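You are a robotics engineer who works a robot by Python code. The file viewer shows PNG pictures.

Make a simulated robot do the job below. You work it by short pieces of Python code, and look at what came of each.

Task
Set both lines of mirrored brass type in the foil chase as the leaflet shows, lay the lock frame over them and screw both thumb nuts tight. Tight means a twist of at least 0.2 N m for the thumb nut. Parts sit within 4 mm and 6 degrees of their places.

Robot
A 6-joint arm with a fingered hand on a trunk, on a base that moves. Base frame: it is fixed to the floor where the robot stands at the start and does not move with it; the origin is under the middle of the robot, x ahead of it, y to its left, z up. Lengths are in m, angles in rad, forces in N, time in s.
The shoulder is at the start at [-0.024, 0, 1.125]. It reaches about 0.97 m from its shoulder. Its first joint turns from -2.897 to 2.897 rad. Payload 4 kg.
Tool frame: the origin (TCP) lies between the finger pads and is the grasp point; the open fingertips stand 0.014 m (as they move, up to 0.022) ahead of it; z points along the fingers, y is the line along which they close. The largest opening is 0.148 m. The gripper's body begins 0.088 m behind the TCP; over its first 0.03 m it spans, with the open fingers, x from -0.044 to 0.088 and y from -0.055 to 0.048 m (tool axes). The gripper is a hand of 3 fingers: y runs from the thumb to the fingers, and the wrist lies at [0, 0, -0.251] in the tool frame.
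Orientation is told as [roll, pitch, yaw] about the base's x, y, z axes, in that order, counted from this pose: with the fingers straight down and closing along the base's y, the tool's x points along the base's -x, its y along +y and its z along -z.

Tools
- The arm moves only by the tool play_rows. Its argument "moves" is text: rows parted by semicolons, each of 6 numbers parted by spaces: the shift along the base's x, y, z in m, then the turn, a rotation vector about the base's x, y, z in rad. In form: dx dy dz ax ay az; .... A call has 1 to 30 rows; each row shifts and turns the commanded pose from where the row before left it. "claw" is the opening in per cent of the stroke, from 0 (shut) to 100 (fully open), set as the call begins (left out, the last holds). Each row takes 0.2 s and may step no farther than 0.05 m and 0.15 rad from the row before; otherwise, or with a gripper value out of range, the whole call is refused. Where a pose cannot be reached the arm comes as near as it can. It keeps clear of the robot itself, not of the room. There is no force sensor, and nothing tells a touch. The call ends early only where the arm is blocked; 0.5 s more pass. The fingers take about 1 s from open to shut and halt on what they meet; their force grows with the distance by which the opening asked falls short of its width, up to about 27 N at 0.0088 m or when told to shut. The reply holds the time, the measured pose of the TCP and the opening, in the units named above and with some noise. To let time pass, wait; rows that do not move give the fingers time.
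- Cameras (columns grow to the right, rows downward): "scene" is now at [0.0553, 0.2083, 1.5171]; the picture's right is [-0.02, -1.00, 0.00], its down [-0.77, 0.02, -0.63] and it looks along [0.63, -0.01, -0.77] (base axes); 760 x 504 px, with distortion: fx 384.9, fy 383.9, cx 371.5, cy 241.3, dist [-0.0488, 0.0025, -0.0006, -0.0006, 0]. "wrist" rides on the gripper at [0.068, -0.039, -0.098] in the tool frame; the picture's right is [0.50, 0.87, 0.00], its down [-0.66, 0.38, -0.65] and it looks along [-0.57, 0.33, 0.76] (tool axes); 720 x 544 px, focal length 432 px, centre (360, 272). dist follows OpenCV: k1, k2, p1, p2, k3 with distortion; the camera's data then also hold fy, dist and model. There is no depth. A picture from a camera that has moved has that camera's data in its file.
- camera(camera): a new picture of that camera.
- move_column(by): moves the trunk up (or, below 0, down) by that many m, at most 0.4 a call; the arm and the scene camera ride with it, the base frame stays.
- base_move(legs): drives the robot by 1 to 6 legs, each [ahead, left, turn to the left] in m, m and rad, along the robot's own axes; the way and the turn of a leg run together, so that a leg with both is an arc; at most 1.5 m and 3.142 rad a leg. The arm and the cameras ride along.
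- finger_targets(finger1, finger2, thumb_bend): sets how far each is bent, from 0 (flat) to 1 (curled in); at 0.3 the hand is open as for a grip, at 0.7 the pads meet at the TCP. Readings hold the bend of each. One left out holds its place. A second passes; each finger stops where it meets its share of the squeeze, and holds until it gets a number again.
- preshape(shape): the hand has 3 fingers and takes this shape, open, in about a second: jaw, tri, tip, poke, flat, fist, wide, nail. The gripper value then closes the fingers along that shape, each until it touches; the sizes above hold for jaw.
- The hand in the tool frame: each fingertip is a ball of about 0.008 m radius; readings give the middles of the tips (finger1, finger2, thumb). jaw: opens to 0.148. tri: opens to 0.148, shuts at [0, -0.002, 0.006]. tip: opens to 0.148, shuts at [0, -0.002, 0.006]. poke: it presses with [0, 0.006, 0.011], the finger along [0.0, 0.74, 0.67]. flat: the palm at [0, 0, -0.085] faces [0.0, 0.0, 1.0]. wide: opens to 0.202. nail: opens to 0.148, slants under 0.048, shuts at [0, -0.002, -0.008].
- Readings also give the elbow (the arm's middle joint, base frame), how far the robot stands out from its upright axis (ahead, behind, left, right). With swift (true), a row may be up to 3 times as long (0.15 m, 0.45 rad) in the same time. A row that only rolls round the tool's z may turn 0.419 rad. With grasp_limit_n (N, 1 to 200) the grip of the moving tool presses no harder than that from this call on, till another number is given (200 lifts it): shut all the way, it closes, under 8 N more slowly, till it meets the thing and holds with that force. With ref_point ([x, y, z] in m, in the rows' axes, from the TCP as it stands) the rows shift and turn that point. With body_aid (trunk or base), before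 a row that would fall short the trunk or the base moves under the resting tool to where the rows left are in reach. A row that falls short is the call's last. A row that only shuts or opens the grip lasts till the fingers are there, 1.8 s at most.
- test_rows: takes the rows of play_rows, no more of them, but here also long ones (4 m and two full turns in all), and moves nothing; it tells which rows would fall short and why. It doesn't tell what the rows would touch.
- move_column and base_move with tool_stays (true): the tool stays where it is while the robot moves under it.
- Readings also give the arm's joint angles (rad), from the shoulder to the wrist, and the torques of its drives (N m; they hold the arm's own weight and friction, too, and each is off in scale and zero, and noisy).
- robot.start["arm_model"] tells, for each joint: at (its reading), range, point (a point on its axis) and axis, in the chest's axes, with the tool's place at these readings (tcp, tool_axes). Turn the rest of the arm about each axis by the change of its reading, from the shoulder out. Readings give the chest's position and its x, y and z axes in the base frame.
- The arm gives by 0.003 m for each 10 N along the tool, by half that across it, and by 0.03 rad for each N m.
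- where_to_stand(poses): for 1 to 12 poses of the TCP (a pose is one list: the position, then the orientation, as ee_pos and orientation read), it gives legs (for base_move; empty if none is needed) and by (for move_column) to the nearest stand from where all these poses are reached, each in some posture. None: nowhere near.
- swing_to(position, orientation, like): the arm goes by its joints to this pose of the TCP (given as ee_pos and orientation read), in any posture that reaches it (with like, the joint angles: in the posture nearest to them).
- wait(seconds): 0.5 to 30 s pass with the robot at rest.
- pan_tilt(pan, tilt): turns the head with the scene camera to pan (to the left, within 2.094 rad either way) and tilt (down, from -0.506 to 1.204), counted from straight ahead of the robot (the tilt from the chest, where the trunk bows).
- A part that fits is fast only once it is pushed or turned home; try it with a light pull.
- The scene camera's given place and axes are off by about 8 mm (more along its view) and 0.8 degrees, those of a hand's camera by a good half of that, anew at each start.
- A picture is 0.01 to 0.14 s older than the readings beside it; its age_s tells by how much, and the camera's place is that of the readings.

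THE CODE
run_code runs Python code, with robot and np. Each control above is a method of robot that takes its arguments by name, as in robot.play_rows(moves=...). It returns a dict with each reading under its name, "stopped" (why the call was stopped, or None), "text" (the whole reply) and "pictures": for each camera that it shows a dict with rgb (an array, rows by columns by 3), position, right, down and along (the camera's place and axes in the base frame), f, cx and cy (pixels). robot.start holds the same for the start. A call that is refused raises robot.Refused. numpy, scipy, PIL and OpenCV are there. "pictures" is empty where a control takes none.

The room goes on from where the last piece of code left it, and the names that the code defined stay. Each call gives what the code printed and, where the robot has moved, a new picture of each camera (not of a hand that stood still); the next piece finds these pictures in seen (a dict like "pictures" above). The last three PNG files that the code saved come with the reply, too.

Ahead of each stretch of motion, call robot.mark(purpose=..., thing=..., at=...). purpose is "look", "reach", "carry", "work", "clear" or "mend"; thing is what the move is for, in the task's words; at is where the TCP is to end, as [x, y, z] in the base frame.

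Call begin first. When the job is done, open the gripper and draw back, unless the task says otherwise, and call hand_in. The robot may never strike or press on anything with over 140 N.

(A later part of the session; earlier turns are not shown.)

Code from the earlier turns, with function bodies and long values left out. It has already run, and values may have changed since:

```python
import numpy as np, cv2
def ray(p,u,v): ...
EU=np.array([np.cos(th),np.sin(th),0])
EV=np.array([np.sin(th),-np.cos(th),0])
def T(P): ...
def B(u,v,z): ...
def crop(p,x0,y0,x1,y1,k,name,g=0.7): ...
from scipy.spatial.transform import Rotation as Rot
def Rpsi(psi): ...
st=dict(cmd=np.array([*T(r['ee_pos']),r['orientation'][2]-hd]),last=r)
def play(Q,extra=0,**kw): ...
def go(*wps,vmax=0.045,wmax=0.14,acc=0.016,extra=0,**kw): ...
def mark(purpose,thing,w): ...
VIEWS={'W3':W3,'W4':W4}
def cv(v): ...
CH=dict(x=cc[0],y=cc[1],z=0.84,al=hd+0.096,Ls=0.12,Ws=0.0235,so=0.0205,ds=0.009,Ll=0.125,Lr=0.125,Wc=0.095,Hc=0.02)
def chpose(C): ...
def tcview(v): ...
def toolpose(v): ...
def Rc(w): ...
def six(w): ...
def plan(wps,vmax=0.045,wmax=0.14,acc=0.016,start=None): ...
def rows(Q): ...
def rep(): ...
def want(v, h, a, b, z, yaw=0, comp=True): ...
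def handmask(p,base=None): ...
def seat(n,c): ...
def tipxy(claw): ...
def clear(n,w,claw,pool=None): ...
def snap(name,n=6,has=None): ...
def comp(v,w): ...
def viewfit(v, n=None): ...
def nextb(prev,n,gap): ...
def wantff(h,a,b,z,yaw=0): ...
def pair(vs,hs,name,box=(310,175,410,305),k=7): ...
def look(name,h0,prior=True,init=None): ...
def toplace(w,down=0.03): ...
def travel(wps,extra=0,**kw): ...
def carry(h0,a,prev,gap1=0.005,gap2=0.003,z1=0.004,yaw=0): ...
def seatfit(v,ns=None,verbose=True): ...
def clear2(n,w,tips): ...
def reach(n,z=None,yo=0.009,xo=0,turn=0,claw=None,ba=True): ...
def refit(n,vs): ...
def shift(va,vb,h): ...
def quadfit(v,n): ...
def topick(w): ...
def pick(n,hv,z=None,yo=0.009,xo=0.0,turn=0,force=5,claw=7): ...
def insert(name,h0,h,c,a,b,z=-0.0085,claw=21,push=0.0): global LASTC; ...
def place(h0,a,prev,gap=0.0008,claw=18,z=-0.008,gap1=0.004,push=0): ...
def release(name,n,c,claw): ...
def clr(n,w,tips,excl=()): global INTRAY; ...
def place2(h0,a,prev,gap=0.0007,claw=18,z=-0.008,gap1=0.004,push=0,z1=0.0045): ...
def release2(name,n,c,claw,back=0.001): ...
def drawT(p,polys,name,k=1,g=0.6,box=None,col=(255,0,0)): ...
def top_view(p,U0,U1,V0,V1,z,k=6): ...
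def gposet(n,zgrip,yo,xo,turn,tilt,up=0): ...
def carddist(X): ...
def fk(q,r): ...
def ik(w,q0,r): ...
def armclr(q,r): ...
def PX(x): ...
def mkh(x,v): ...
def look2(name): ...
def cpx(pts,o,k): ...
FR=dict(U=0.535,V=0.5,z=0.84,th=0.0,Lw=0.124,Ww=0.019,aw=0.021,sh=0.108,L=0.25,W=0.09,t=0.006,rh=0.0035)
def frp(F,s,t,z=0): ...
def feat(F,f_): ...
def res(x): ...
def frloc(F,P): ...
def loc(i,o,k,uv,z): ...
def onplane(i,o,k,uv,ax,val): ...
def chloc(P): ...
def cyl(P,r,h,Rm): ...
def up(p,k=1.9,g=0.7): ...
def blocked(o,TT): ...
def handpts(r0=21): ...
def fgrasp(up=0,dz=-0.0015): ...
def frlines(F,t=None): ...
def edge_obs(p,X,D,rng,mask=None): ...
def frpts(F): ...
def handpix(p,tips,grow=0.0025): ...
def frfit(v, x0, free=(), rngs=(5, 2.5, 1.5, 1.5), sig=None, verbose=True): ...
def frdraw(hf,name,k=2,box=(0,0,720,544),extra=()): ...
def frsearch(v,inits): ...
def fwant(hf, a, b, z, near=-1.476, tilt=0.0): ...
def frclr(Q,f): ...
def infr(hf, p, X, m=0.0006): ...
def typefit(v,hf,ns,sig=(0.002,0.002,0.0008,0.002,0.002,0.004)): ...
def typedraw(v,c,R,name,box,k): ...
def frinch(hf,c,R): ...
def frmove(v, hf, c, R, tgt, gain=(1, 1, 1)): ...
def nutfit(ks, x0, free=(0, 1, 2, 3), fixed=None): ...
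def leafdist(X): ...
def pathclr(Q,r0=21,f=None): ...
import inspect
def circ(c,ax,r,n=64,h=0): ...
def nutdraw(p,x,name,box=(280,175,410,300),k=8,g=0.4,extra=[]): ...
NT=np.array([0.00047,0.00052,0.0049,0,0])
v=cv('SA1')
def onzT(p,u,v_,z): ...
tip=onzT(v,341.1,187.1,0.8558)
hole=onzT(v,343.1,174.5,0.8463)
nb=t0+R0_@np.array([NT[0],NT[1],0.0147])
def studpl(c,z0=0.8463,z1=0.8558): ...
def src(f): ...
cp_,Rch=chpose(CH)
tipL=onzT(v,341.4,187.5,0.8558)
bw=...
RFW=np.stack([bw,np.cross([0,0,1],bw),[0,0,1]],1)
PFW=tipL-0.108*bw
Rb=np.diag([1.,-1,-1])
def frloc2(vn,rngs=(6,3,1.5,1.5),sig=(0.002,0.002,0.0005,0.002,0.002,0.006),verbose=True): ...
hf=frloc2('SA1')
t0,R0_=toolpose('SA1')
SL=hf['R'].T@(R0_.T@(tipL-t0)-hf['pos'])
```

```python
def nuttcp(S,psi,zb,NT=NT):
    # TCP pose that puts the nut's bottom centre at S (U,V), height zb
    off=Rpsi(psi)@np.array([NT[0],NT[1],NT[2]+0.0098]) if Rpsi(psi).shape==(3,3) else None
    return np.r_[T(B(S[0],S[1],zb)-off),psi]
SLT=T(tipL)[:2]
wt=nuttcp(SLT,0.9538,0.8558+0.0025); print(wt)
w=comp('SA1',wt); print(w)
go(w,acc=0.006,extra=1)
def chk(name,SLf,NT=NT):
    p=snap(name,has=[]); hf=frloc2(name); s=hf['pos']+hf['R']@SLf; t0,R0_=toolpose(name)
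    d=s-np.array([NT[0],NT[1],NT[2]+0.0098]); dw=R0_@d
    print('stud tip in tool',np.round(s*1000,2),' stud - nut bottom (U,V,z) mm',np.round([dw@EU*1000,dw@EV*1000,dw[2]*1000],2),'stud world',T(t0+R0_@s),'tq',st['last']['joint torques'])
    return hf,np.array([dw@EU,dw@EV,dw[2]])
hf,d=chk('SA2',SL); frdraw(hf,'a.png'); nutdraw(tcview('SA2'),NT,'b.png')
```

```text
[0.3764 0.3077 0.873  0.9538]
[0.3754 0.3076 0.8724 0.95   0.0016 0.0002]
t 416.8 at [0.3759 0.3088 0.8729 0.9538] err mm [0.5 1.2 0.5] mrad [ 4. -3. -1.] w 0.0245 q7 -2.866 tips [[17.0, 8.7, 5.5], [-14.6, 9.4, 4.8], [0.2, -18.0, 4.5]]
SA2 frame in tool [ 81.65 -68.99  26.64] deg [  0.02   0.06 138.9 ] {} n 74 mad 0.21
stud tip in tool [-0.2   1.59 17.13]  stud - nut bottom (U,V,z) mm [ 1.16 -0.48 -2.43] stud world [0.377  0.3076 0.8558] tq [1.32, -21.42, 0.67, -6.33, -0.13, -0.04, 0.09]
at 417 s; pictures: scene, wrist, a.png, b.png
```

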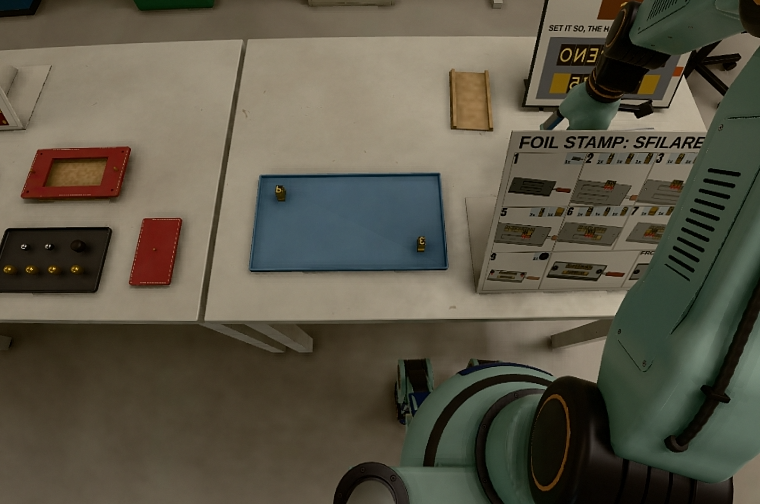

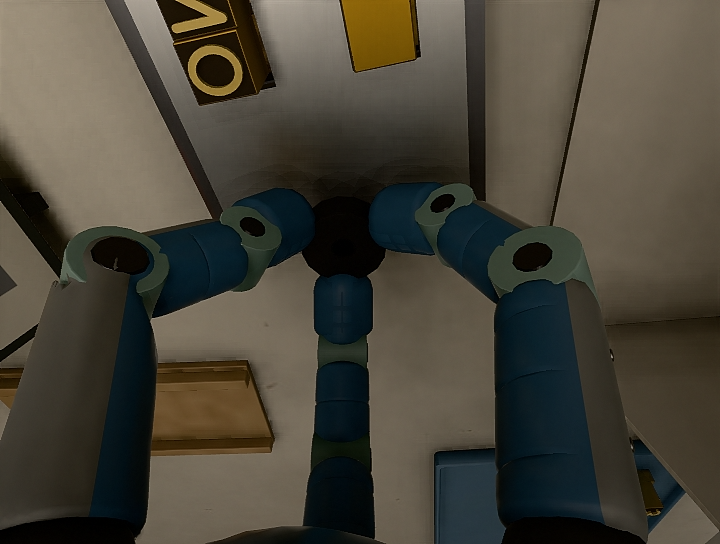

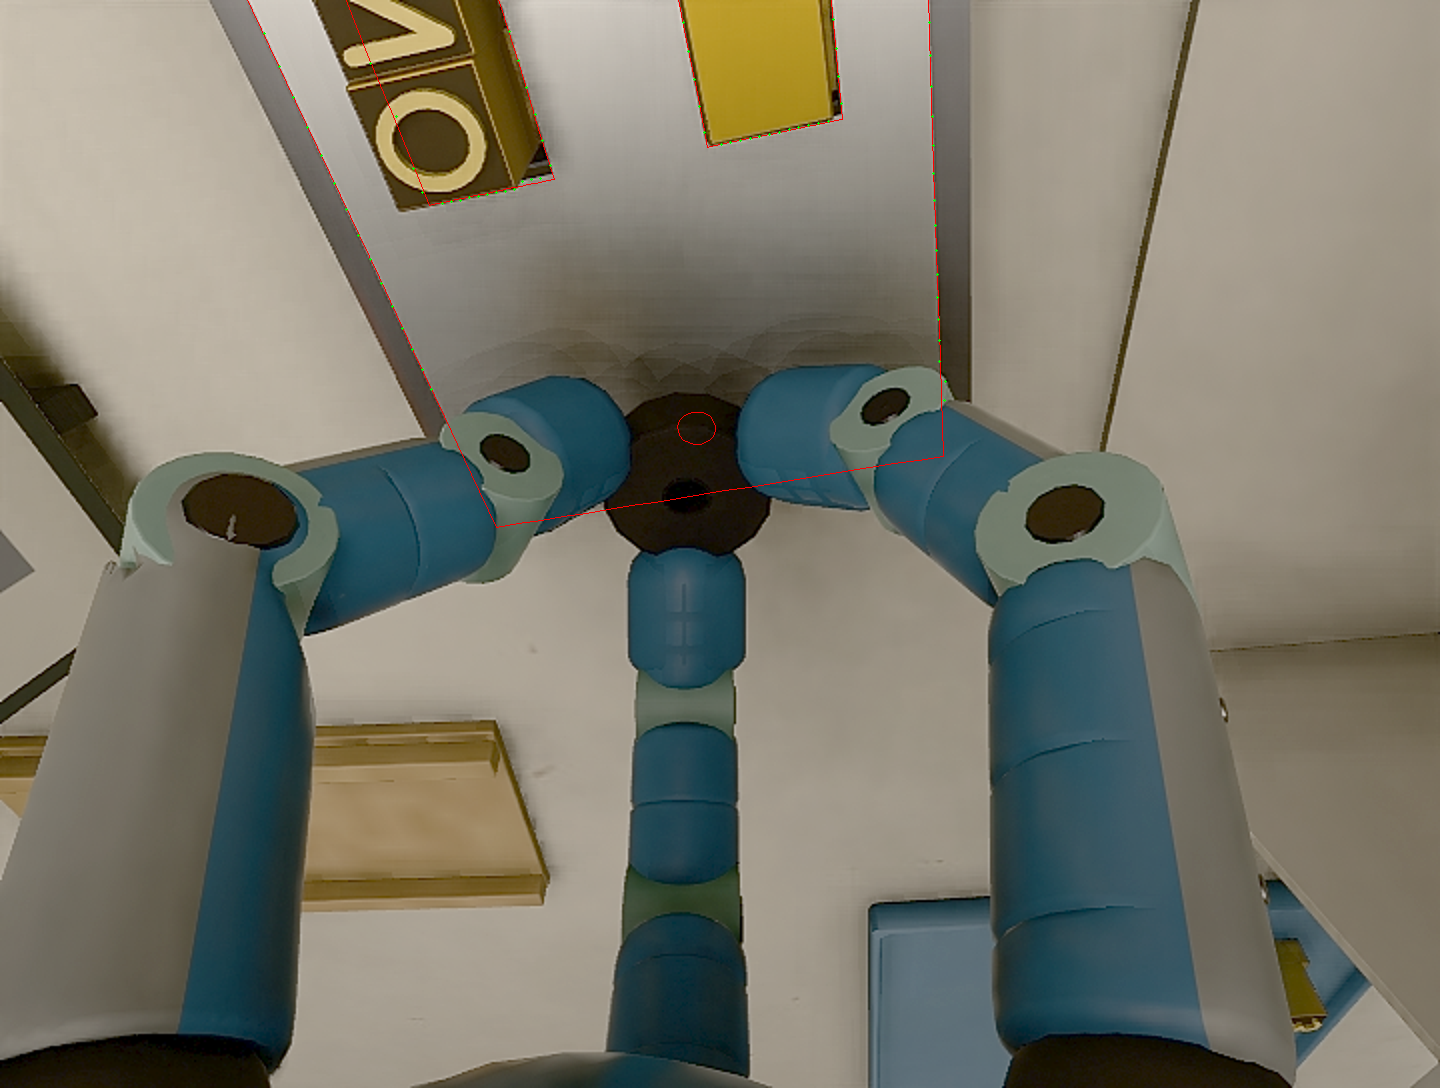

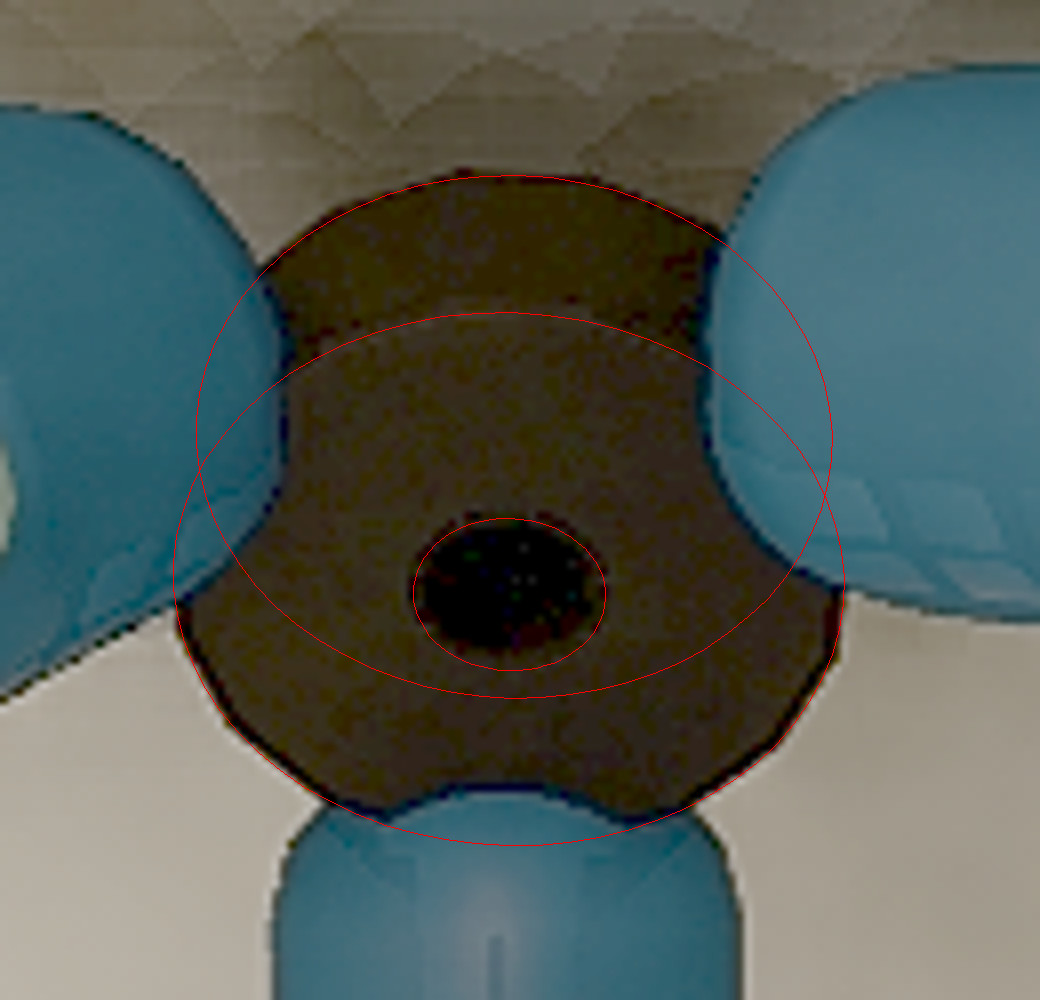

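```python
w0=st['cmd'].copy(); w1=w0+[0.0008,-0.0008,-0.0015,0,0,0]; w2=w0+[0.0008,-0.0008,-0.0033,0,0,0]; w3=w0+[0.0008,-0.0008,-0.005,0,0,0]
mark('carry','thumb nut',w3)
play(np.array([w0,w1,w2,w3]),extra=1); rep()
hf,d=chk('SA3',SL); nutdraw(tcview('SA3'),NT,'b.png')
```

```text
t 417.7 at [0.3771 0.3082 0.8674 0.9538] err mm [1.  1.5 0. ] mrad [ 4. -5. -1.] w 0.0245 q7 -2.864 tips [[17.0, 8.7, 5.5], [-14.6, 9.4, 4.8], [0.2, -18.0, 4.5]]
SA3 frame in tool [ 82.4  -70.2   21.62] deg [ -0.01   0.21 138.97] {} n 78 mad 0.13
stud tip in tool [ 0.47  0.26 11.99]  stud - nut bottom (U,V,z) mm [-0.14  0.21  2.71] stud world [0.3769 0.3078 0.8554] tq [1.04, -20.78, 0.43, -6.47, -0.13, 0.04, 0.14]
at 418 s; pictures: scene, wrist, b.png
```

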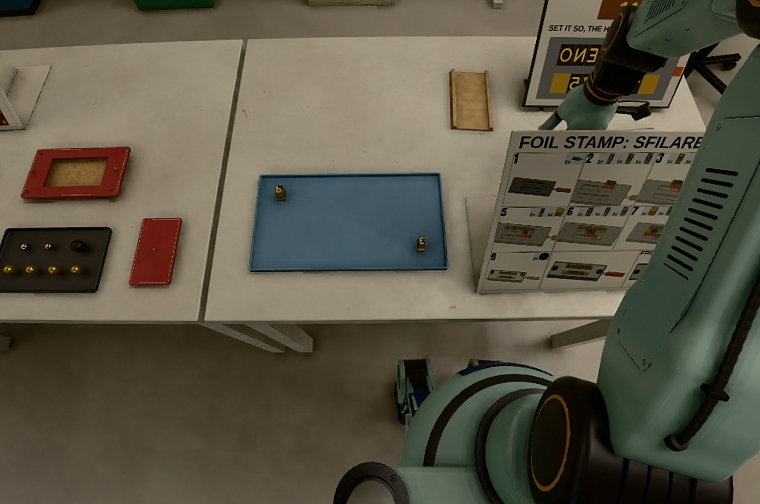

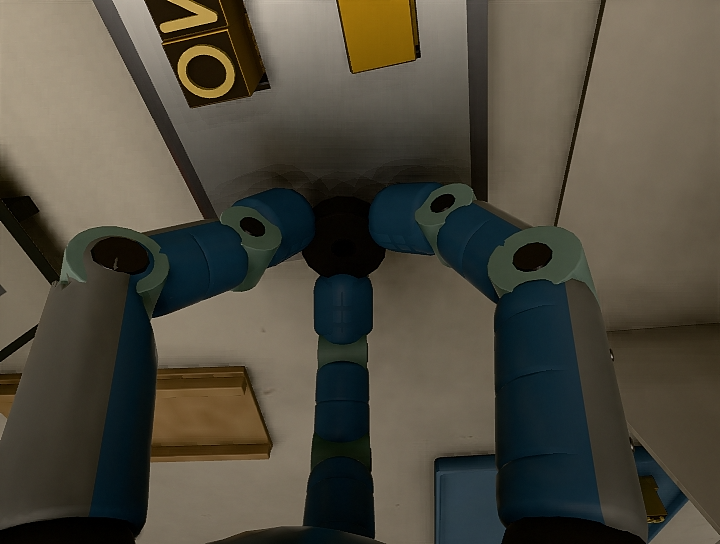

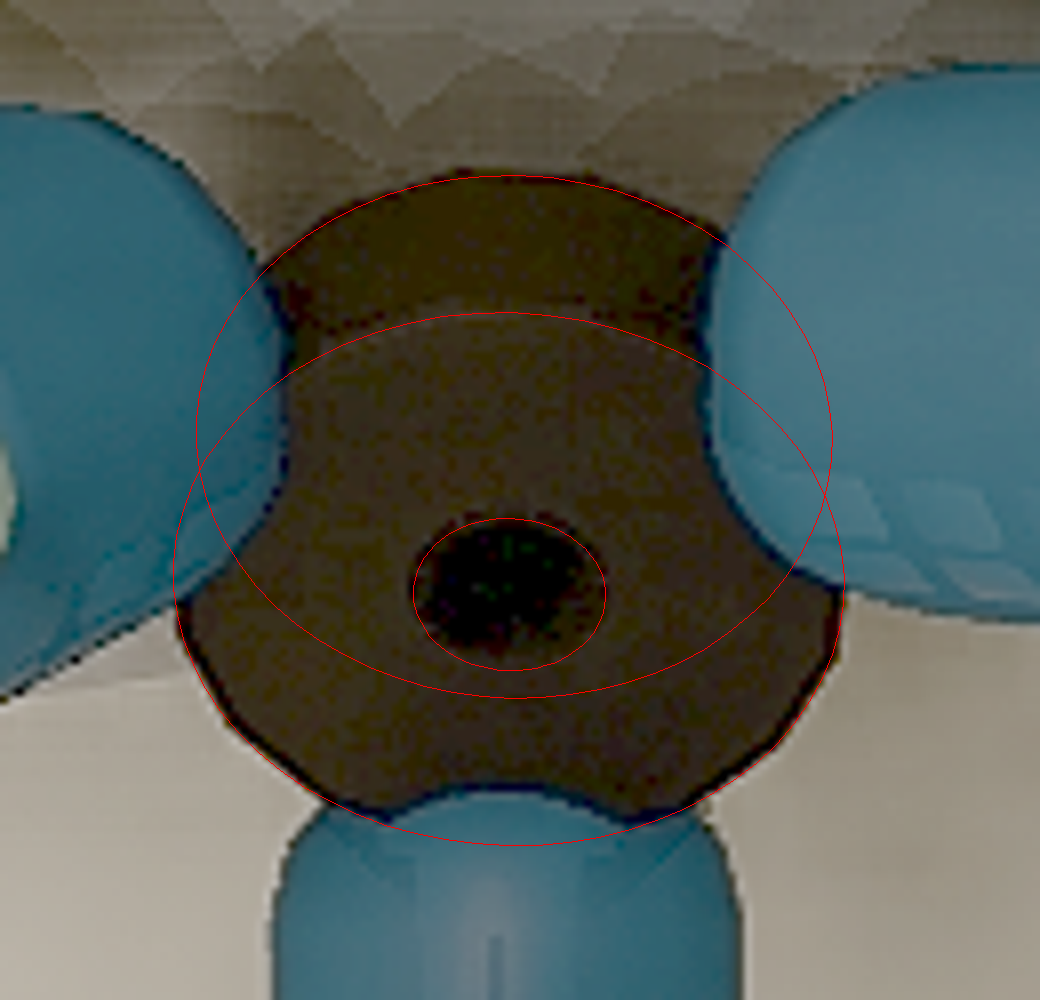

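```python
w0=st['cmd'].copy(); w1=w0+[0,0,-0.00125,0,0,0]; w2=w0+[0,0,-0.0025,0,0,0]
play(np.array([w0,w1,w2]),extra=1); rep()
hf,d=chk('SA4',SL); nutdraw(tcview('SA4'),NT,'b.png')
```

```text
t 418.4 at [0.3767 0.3091 0.8673 0.9538] err mm [0.5 2.4 2.4] mrad [ 4. -5. -1.] w 0.0245 q7 -2.864 tips [[17.0, 8.7, 5.5], [-14.6, 9.4, 4.8], [0.2, -18.0, 4.5]]
SA4 frame in tool [ 82.41 -70.14  19.84] deg [ -0.07   0.2  138.96] {} n 78 mad 0.18
stud tip in tool [ 0.49  0.33 10.13]  stud - nut bottom (U,V,z) mm [-0.12  0.13  4.57] stud world [0.3765 0.3086 0.8572] tq [1.17, -20.65, 0.25, -6.27, -0.2, 0.05, 0.12]
at 418 s; pictures: scene, wrist, b.png
```

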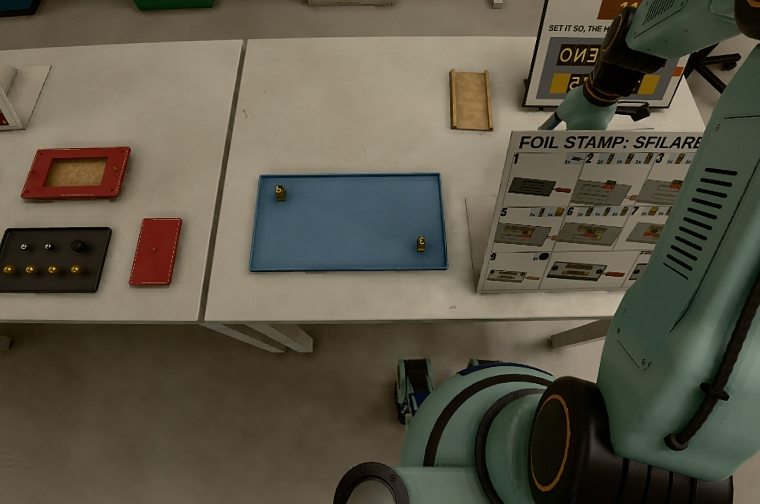

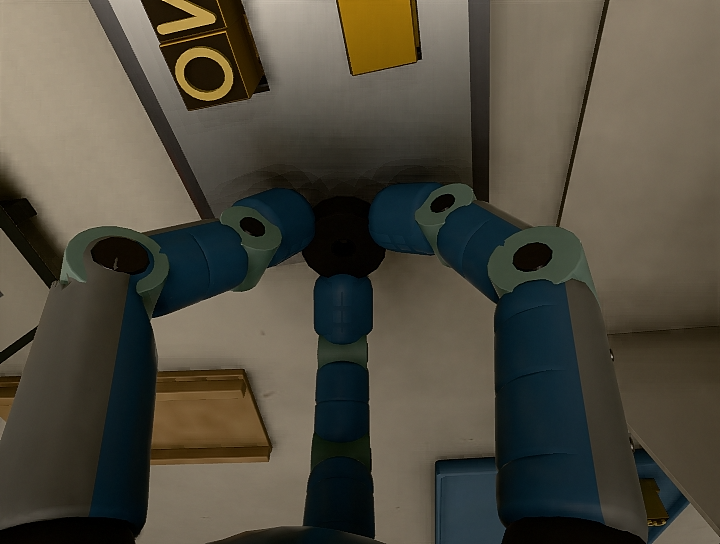

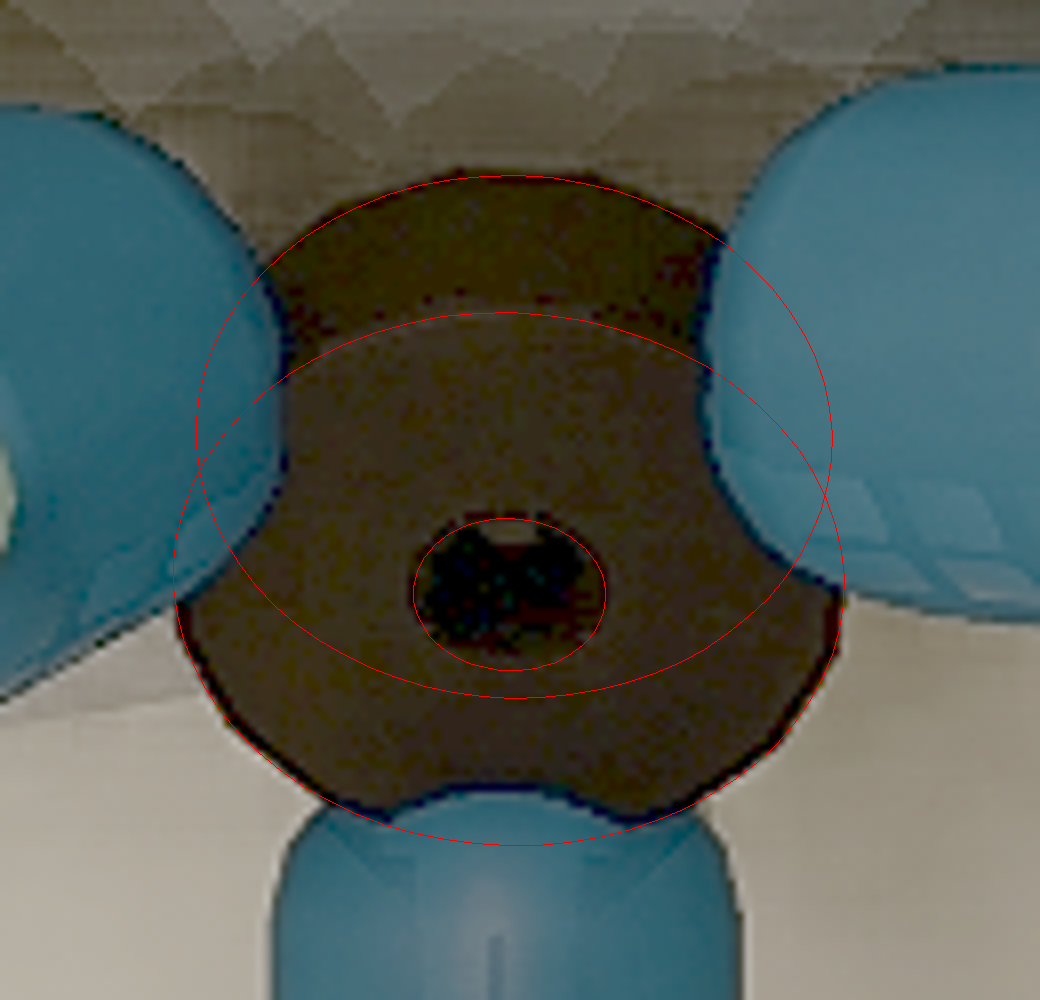

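```python
w0=st['cmd'].copy(); w1=w0+[0,0,-0.001,0,0,0]; w2=w0+[0,0,-0.002,0,0,0]
play(np.array([w0,w1,w2]),extra=1); rep()
hf,d=chk('SA5',SL); nutdraw(tcview('SA5'),NT,'b.png')
```

```text
t 419.1 at [0.3769 0.309  0.8657 0.9538] err mm [0.7 2.2 2.8] mrad [ 4. -5. -1.] w 0.0245 q7 -2.864 tips [[16.0, 9.7, 4.6], [-14.6, 9.4, 4.8], [0.2, -17.0, 4.7]]
SA5 frame in tool [ 82.49 -69.74  18.41] deg [ -0.08   0.21 138.96] {} n 75 mad 0.15
stud tip in tool [0.57 0.72 8.69]  stud - nut bottom (U,V,z) mm [ 0.04 -0.24  6.01] stud world [0.3768 0.3081 0.857 ] tq [1.3, -20.14, 0.5, -5.73, -0.14, 0.39, 0.06]
at 419 s; pictures: scene, wrist, b.png
```

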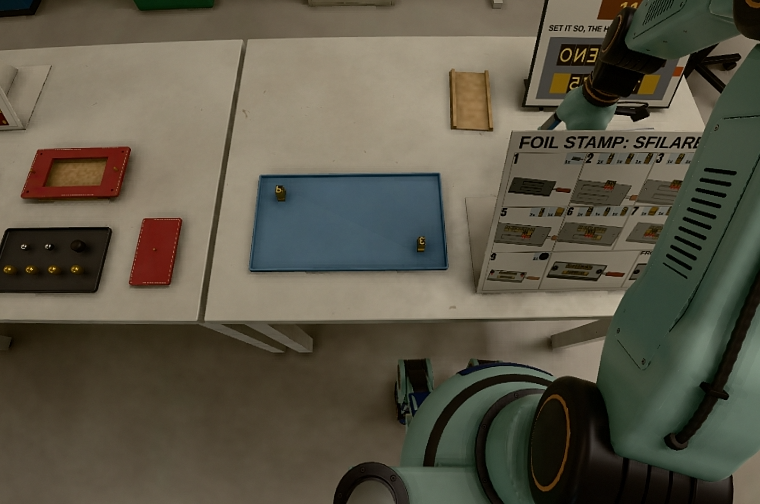

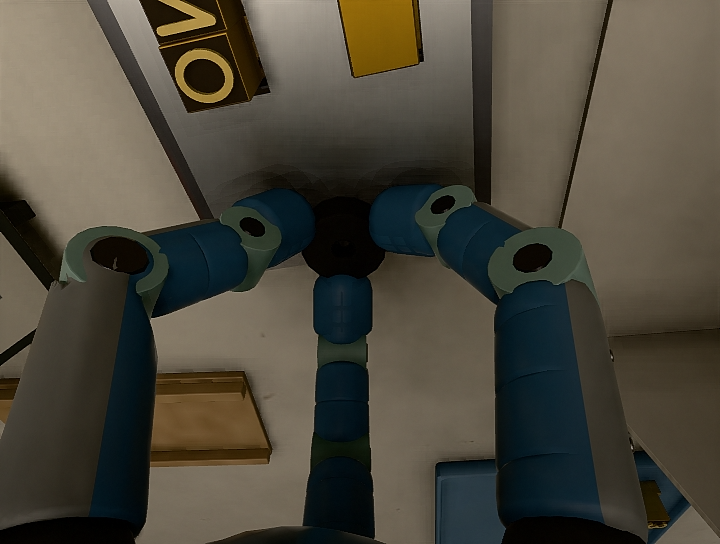

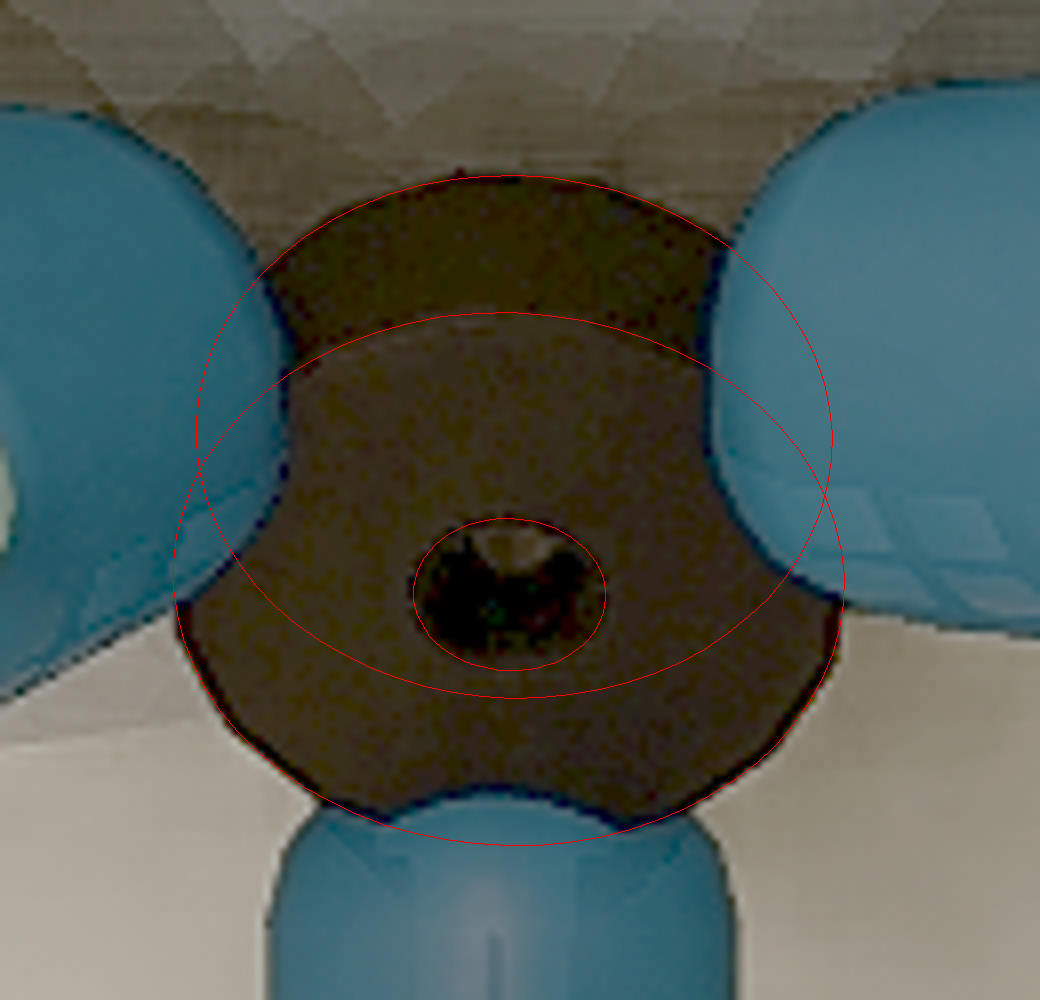

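```python
def prof(L,vmax=0.40,acc=0.14):
    n=1
    while True:
        i=np.arange(n); w=np.minimum(np.minimum((i+0.7)*acc,(n-i-0.3)*acc),vmax)
        if w.sum()>=L: break
        n+=1
    return np.r_[0,np.cumsum(w)]/w.sum()
def screwQ(psi1,dz,off=(0,0),vmax=0.40,acc=0.14,dUV=(0,0)):
    w0=st['cmd'].copy(); s=prof(abs(psi1-w0[3]),vmax,acc); Q=np.repeat(w0[None],len(s),0)
    Q[:,3]=w0[3]+s*(psi1-w0[3]); Q[:,2]+=dz*s; o=np.array([off[0],off[1],0])
    for q,s_ in zip(Q,s):
        d=Rpsi(w0[3])@o-Rpsi(q[3])@o; q[0]+=d@EU+dUV[0]*s_; q[1]+=d@EV+dUV[1]*s_
    return Q
Q=screwQ(-4.75,-0.0014,off=(0.0005,0.0005)); print(len(Q)); print(robot.test_rows(moves='; '.join(rows(Q)))['text'])
print(min(pathclr(Q,21)),min(pathclr(Q,21,f=carddist)))
mark('work','thumb nut',Q[-1])
try:
    play(Q,extra=1); rep()
    hf,d=chk('SA6',SL); nutdraw(tcview('SA6'),NT,'b.png'); frdraw(hf,'a.png')
except robot.Refused as e: print('refused',e)
```

```text
18
every row is in reach
fingertips at the last pose, as now bent (base frame): [[0.785, 0.066, 0.857], [0.814, 0.078, 0.857], [0.811, 0.048, 0.857]]
(30.2, 28) (89.1, 28)
t 422.9 at [ 0.3773  0.308   0.8638 -4.7524] err mm [0.7 1.4 2.3] mrad [-2. -0.  1.] w 0.0237 q7 2.847 tips [[16.8, 9.7, 4.8], [-14.6, 9.4, 4.8], [0.0, -17.7, 5.4]]
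SA6 frame in tool [107.99 -14.02  16.92] deg [ -0.07  -0.21 172.  ] {} n 76 mad 0.23
stud tip in tool [0.89 0.43 7.34]  stud - nut bottom (U,V,z) mm [-0.42  0.09  7.36] stud world [0.3764 0.3075 0.8565] tq [1.15, -19.32, 0.36, -5.09, -0.22, 0.32, 0.18]
at 423 s; pictures: scene, wrist, b.png, a.png
```

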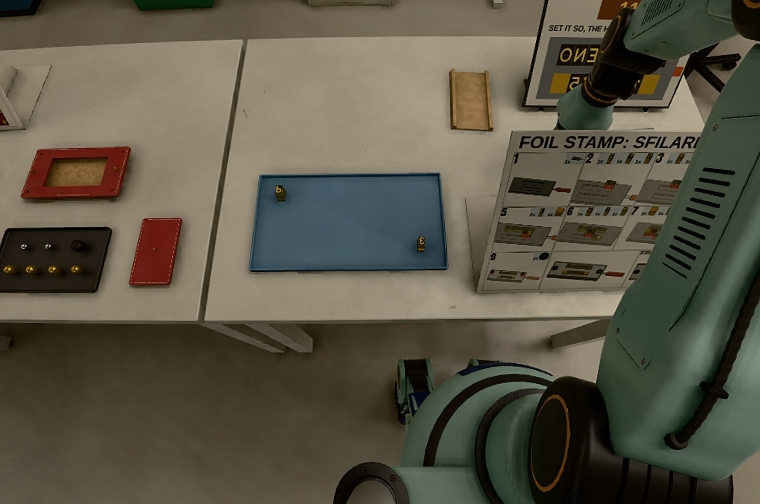

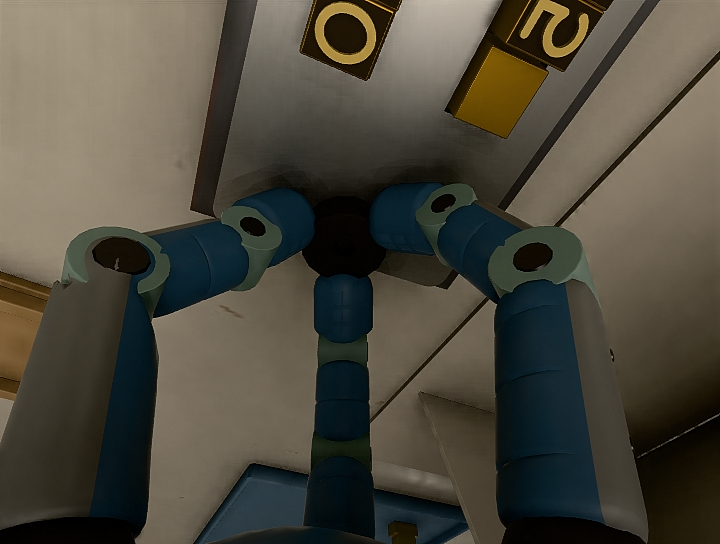

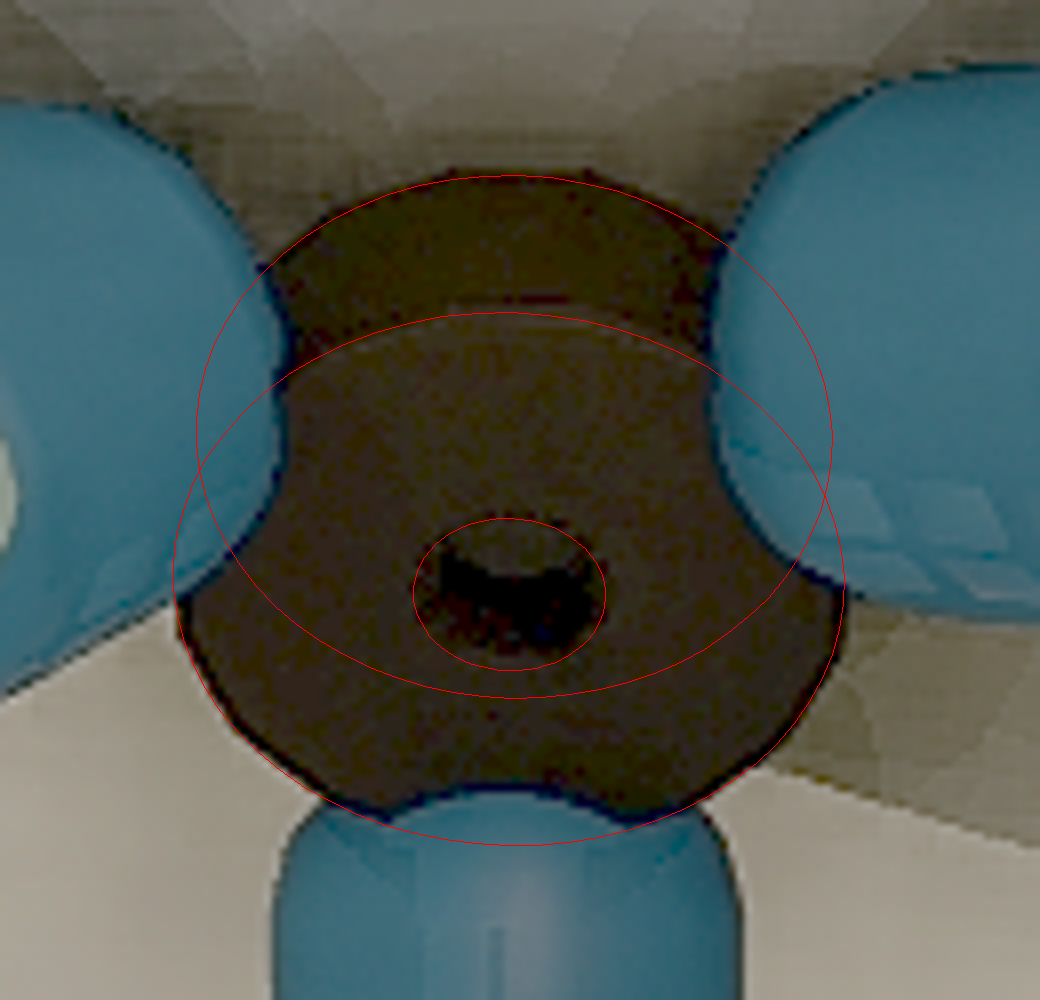

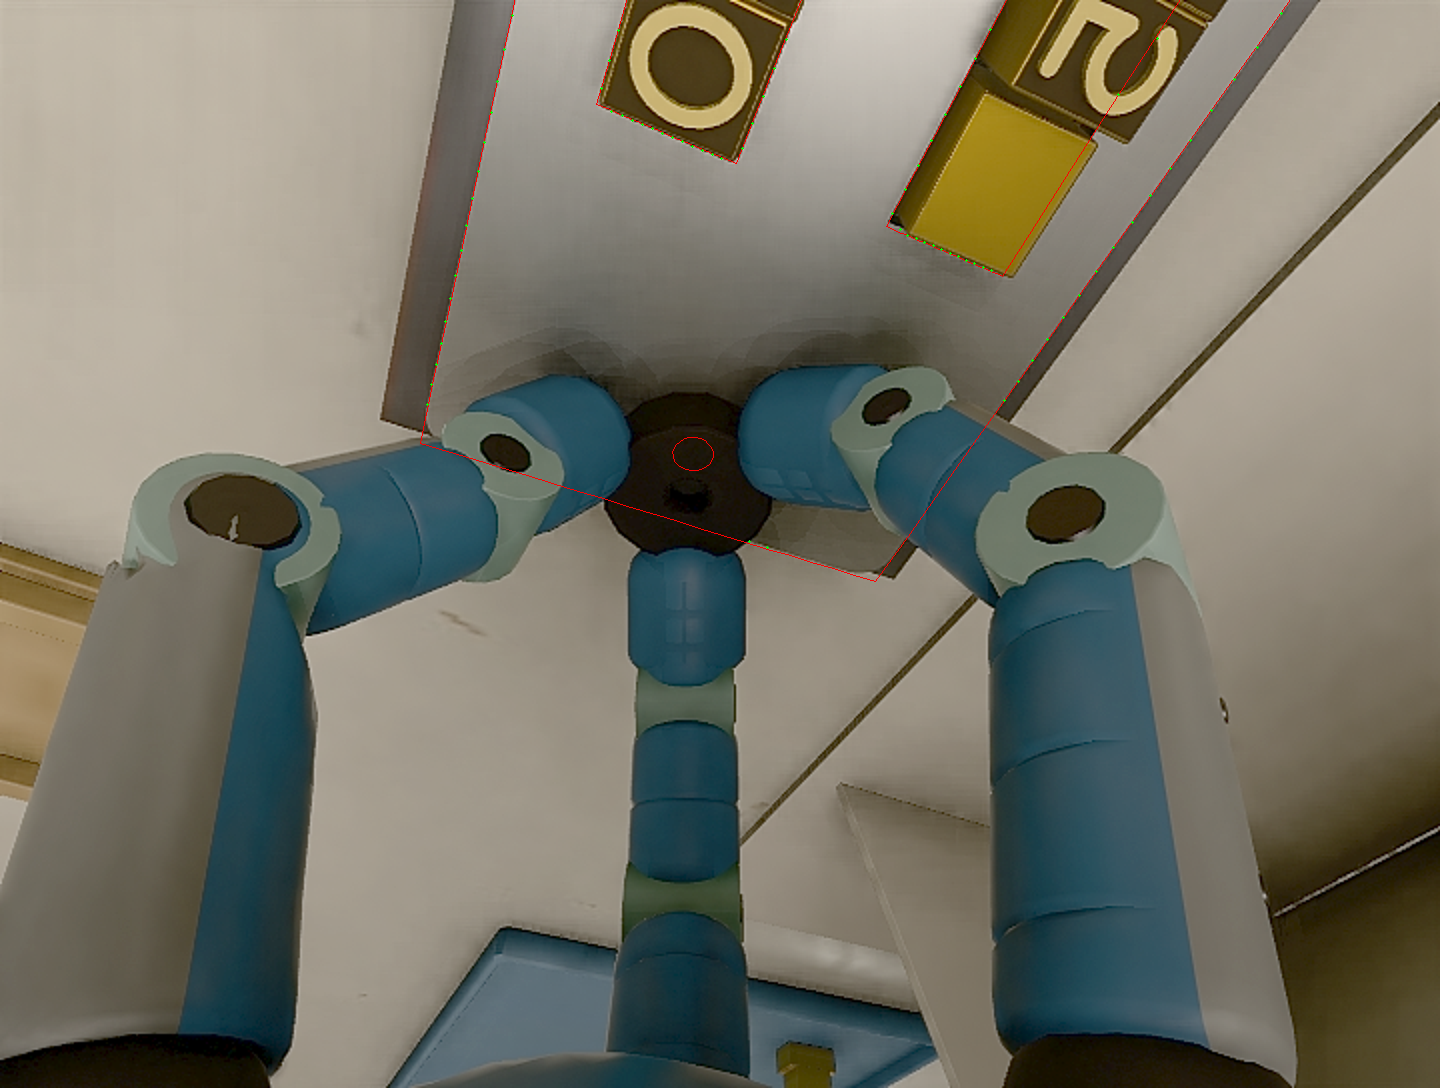

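```python
def tipr(): return np.hypot(*np.array(st['last']['fingertips'])[:,:2].T)*1000
def back(psi=0.95,dz=0,claw=25,dUV=(0,0)):
    r=robot.play_rows(moves='0 0 0 0 0 0',claw=claw); st['last']=r; print('open',np.round(tipr(),1),r['clock'])
    if tipr().min()<23.5: raise RuntimeError('fingers not clear')
    Q=screwQ(psi,dz,off=(0.0005,0.0005),vmax=0.415,acc=0.2,dUV=dUV); play(Q); rep()
back()
hf,d=chk('SA7',SL); nutdraw(tcview('SA7'),NT,'b.png')
```

```text
open [26.9 26.1 26.8] 424.0
t 427.6 at [0.3761 0.3092 0.8612 0.9568] err mm [-0.1  2.4 -0.3] mrad [7. 1. 3.] w 0.038 q7 -2.862 tips [[23.2, 13.7, 6.5], [-22.9, 12.5, 5.5], [0.5, -27.0, 6.1]]
SA7 frame in tool [ 82.47 -69.77  16.  ] deg [ -0.16  -0.25 139.27] {} n 76 mad 0.19
stud tip in tool [0.21 0.31 6.4 ]  stud - nut bottom (U,V,z) mm [0.11 0.35 8.3 ] stud world [0.3761 0.3088 0.8548] tq [1.05, -21.5, 0.11, -5.82, -0.19, 0.01, 0.1]
at 428 s; pictures: scene, wrist, b.png
```

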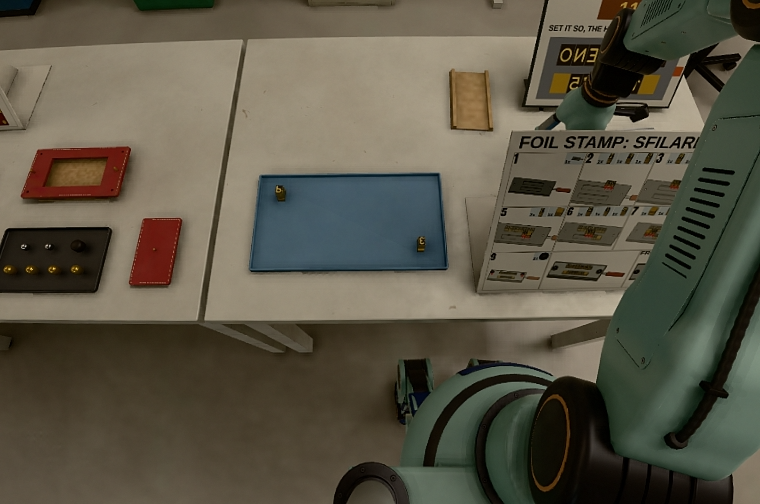

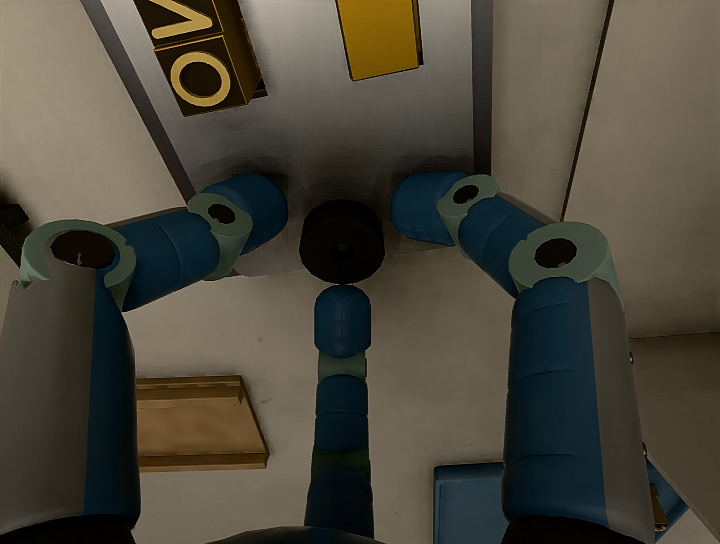

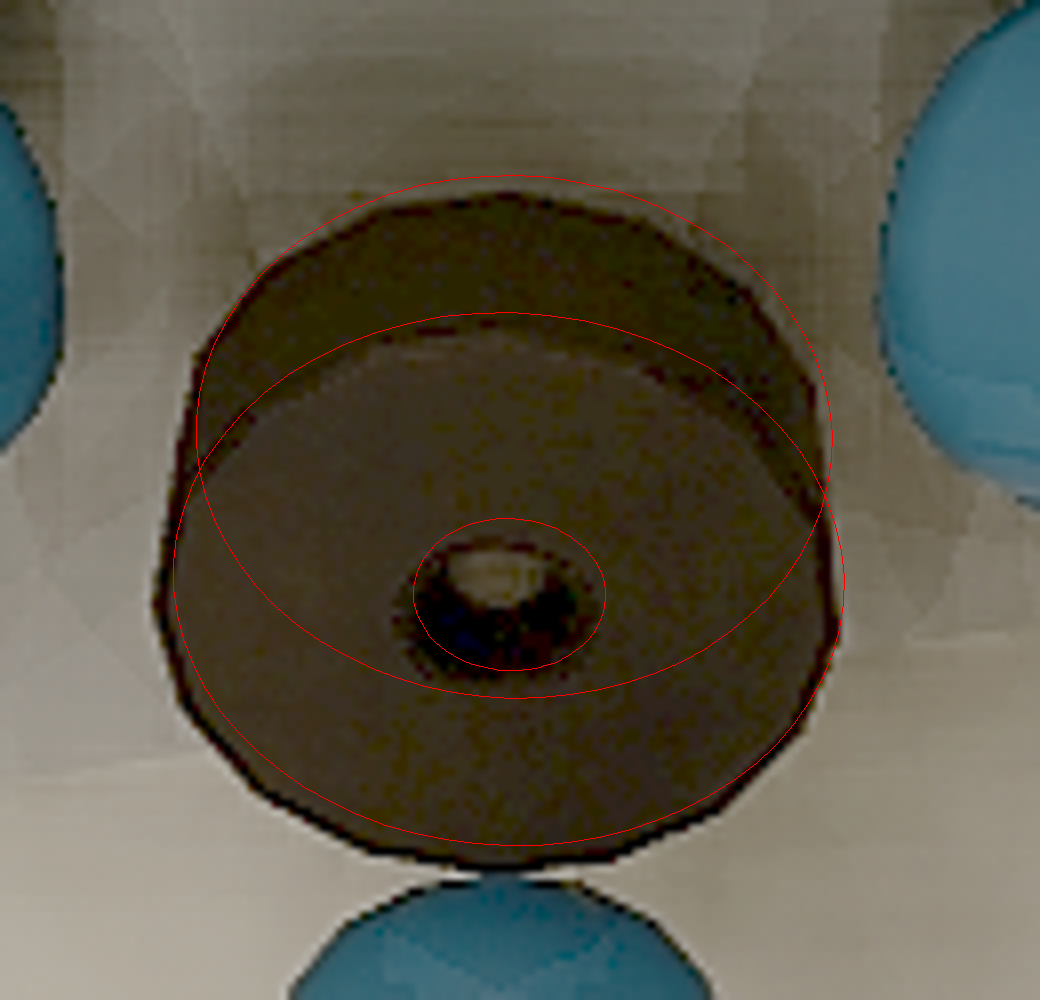

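```python
def stroke(name,psi=-4.75,dz=-0.001,lim=14,SLf=None,vmax=0.40):
    r=robot.play_rows(moves='0 0 0 0 0 0',claw=0,grasp_limit_n=lim); st['last']=r; print('shut',np.round(tipr(),1),r['width'],r['clock'],r['joint torques'])
    Q=screwQ(psi,dz,off=(0.0005,0.0005),vmax=vmax); mark('work','thumb nut',Q[-1]); play(Q); rep()
    hf,d=chk(name,SL if SLf is None else SLf); nutdraw(tcview(name),NT,'b.png'); return hf
hf=stroke('SA8')
```

```text
shut [17.4 17.5 18. ] 0.0208 429.1 [1.02, -21.43, 0.73, -7.41, -0.12, -0.2, 0.13]
t 432.9 at [ 0.3745  0.3084  0.8624 -4.7474] err mm [-2.   1.8  1.9] mrad [3. 4. 5.] w 0.021 q7 2.845 tips [[15.1, 6.4, 6.1], [-18.2, 9.5, 5.4], [0.7, -15.4, 5.6]]
SA8 frame in tool [105.   -11.95  15.29] deg [ -0.23  -0.62 172.66] {} n 83 mad 0.15
stud tip in tool [-2.24  1.31  5.54]  stud - nut bottom (U,V,z) mm [ 2.76 -0.63  9.16] stud world [0.3768 0.3071 0.8569] tq [-1.7, -18.02, 0.17, -3.77, 0.59, 1.07, 0.22]
at 433 s; pictures: scene, wrist, b.png
```

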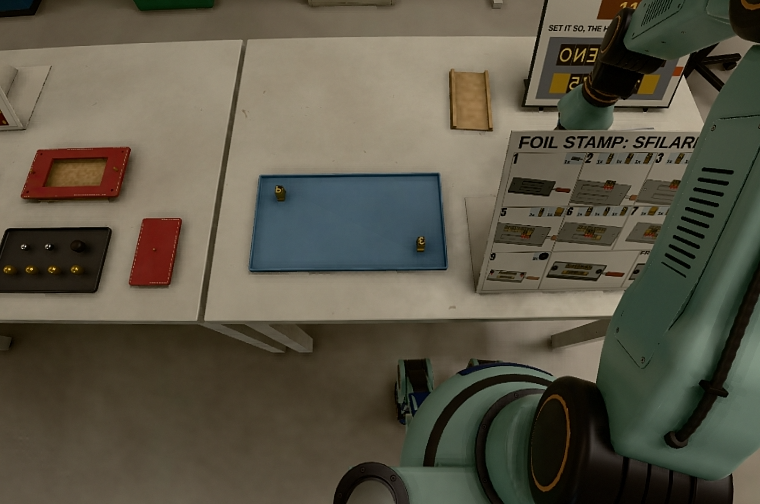

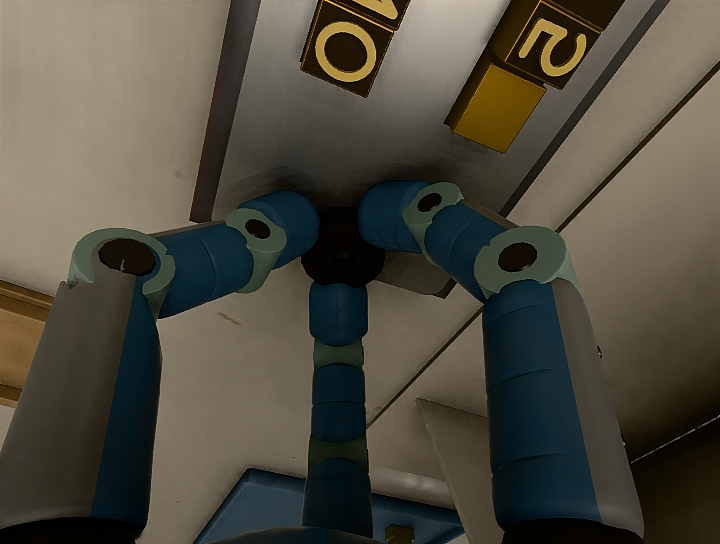

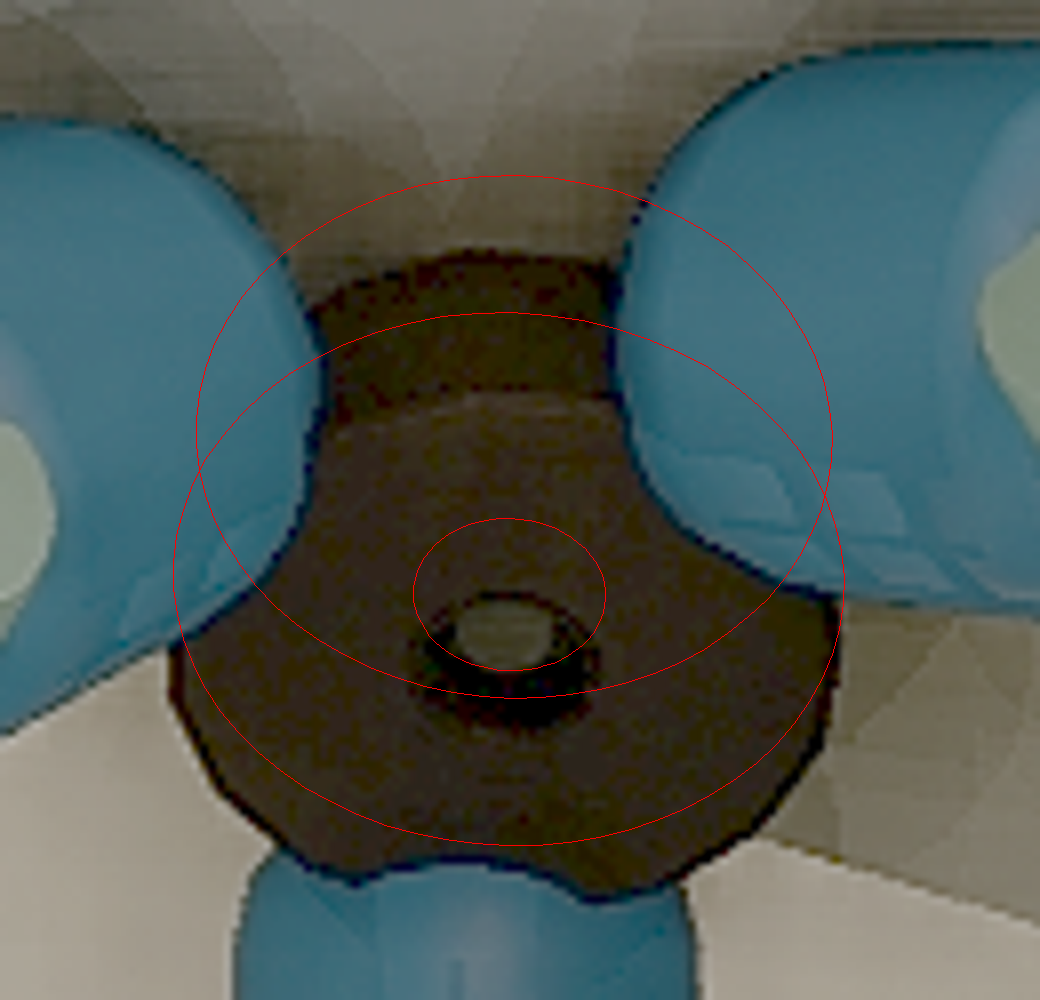

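```python
def back(psi=0.95,dz=0,claw=25,dUV=(0,0),up_=0.001):
    w=st['cmd'].copy(); w[2]+=up_
    play(np.array([st['cmd'],w]),extra=1,claw=claw); print('open',np.round(tipr(),1),st['last']['clock'])
    if tipr().min()<22.5: raise RuntimeError('fingers not clear')
    Q=screwQ(psi,dz,off=(0.0005,0.0005),vmax=0.415,acc=0.2,dUV=dUV); play(Q); rep()
back(up_=0.0008)
hf,d=chk('SA9',SL); nutdraw(tcview('SA9'),NT,'a.png')
hf=stroke('SA10',lim=9,dz=-0.0008)
```

```text
open [20.6 18.8 20.3] 434.4
Traceback (most recent call last):
  File "code181", line 6, in <module>
    back(up_=0.0008)
    ~~~~^^^^^^^^^^^^
  File "code181", line 4, in back
    if tipr().min()<22.5: raise RuntimeError('fingers not clear')
                          ^^^^^^^^^^^^^^^^^^^^^^^^^^^^^^^^^^^^^^^
RuntimeError: fingers not clear
at 434 s; pictures: scene, wrist
```

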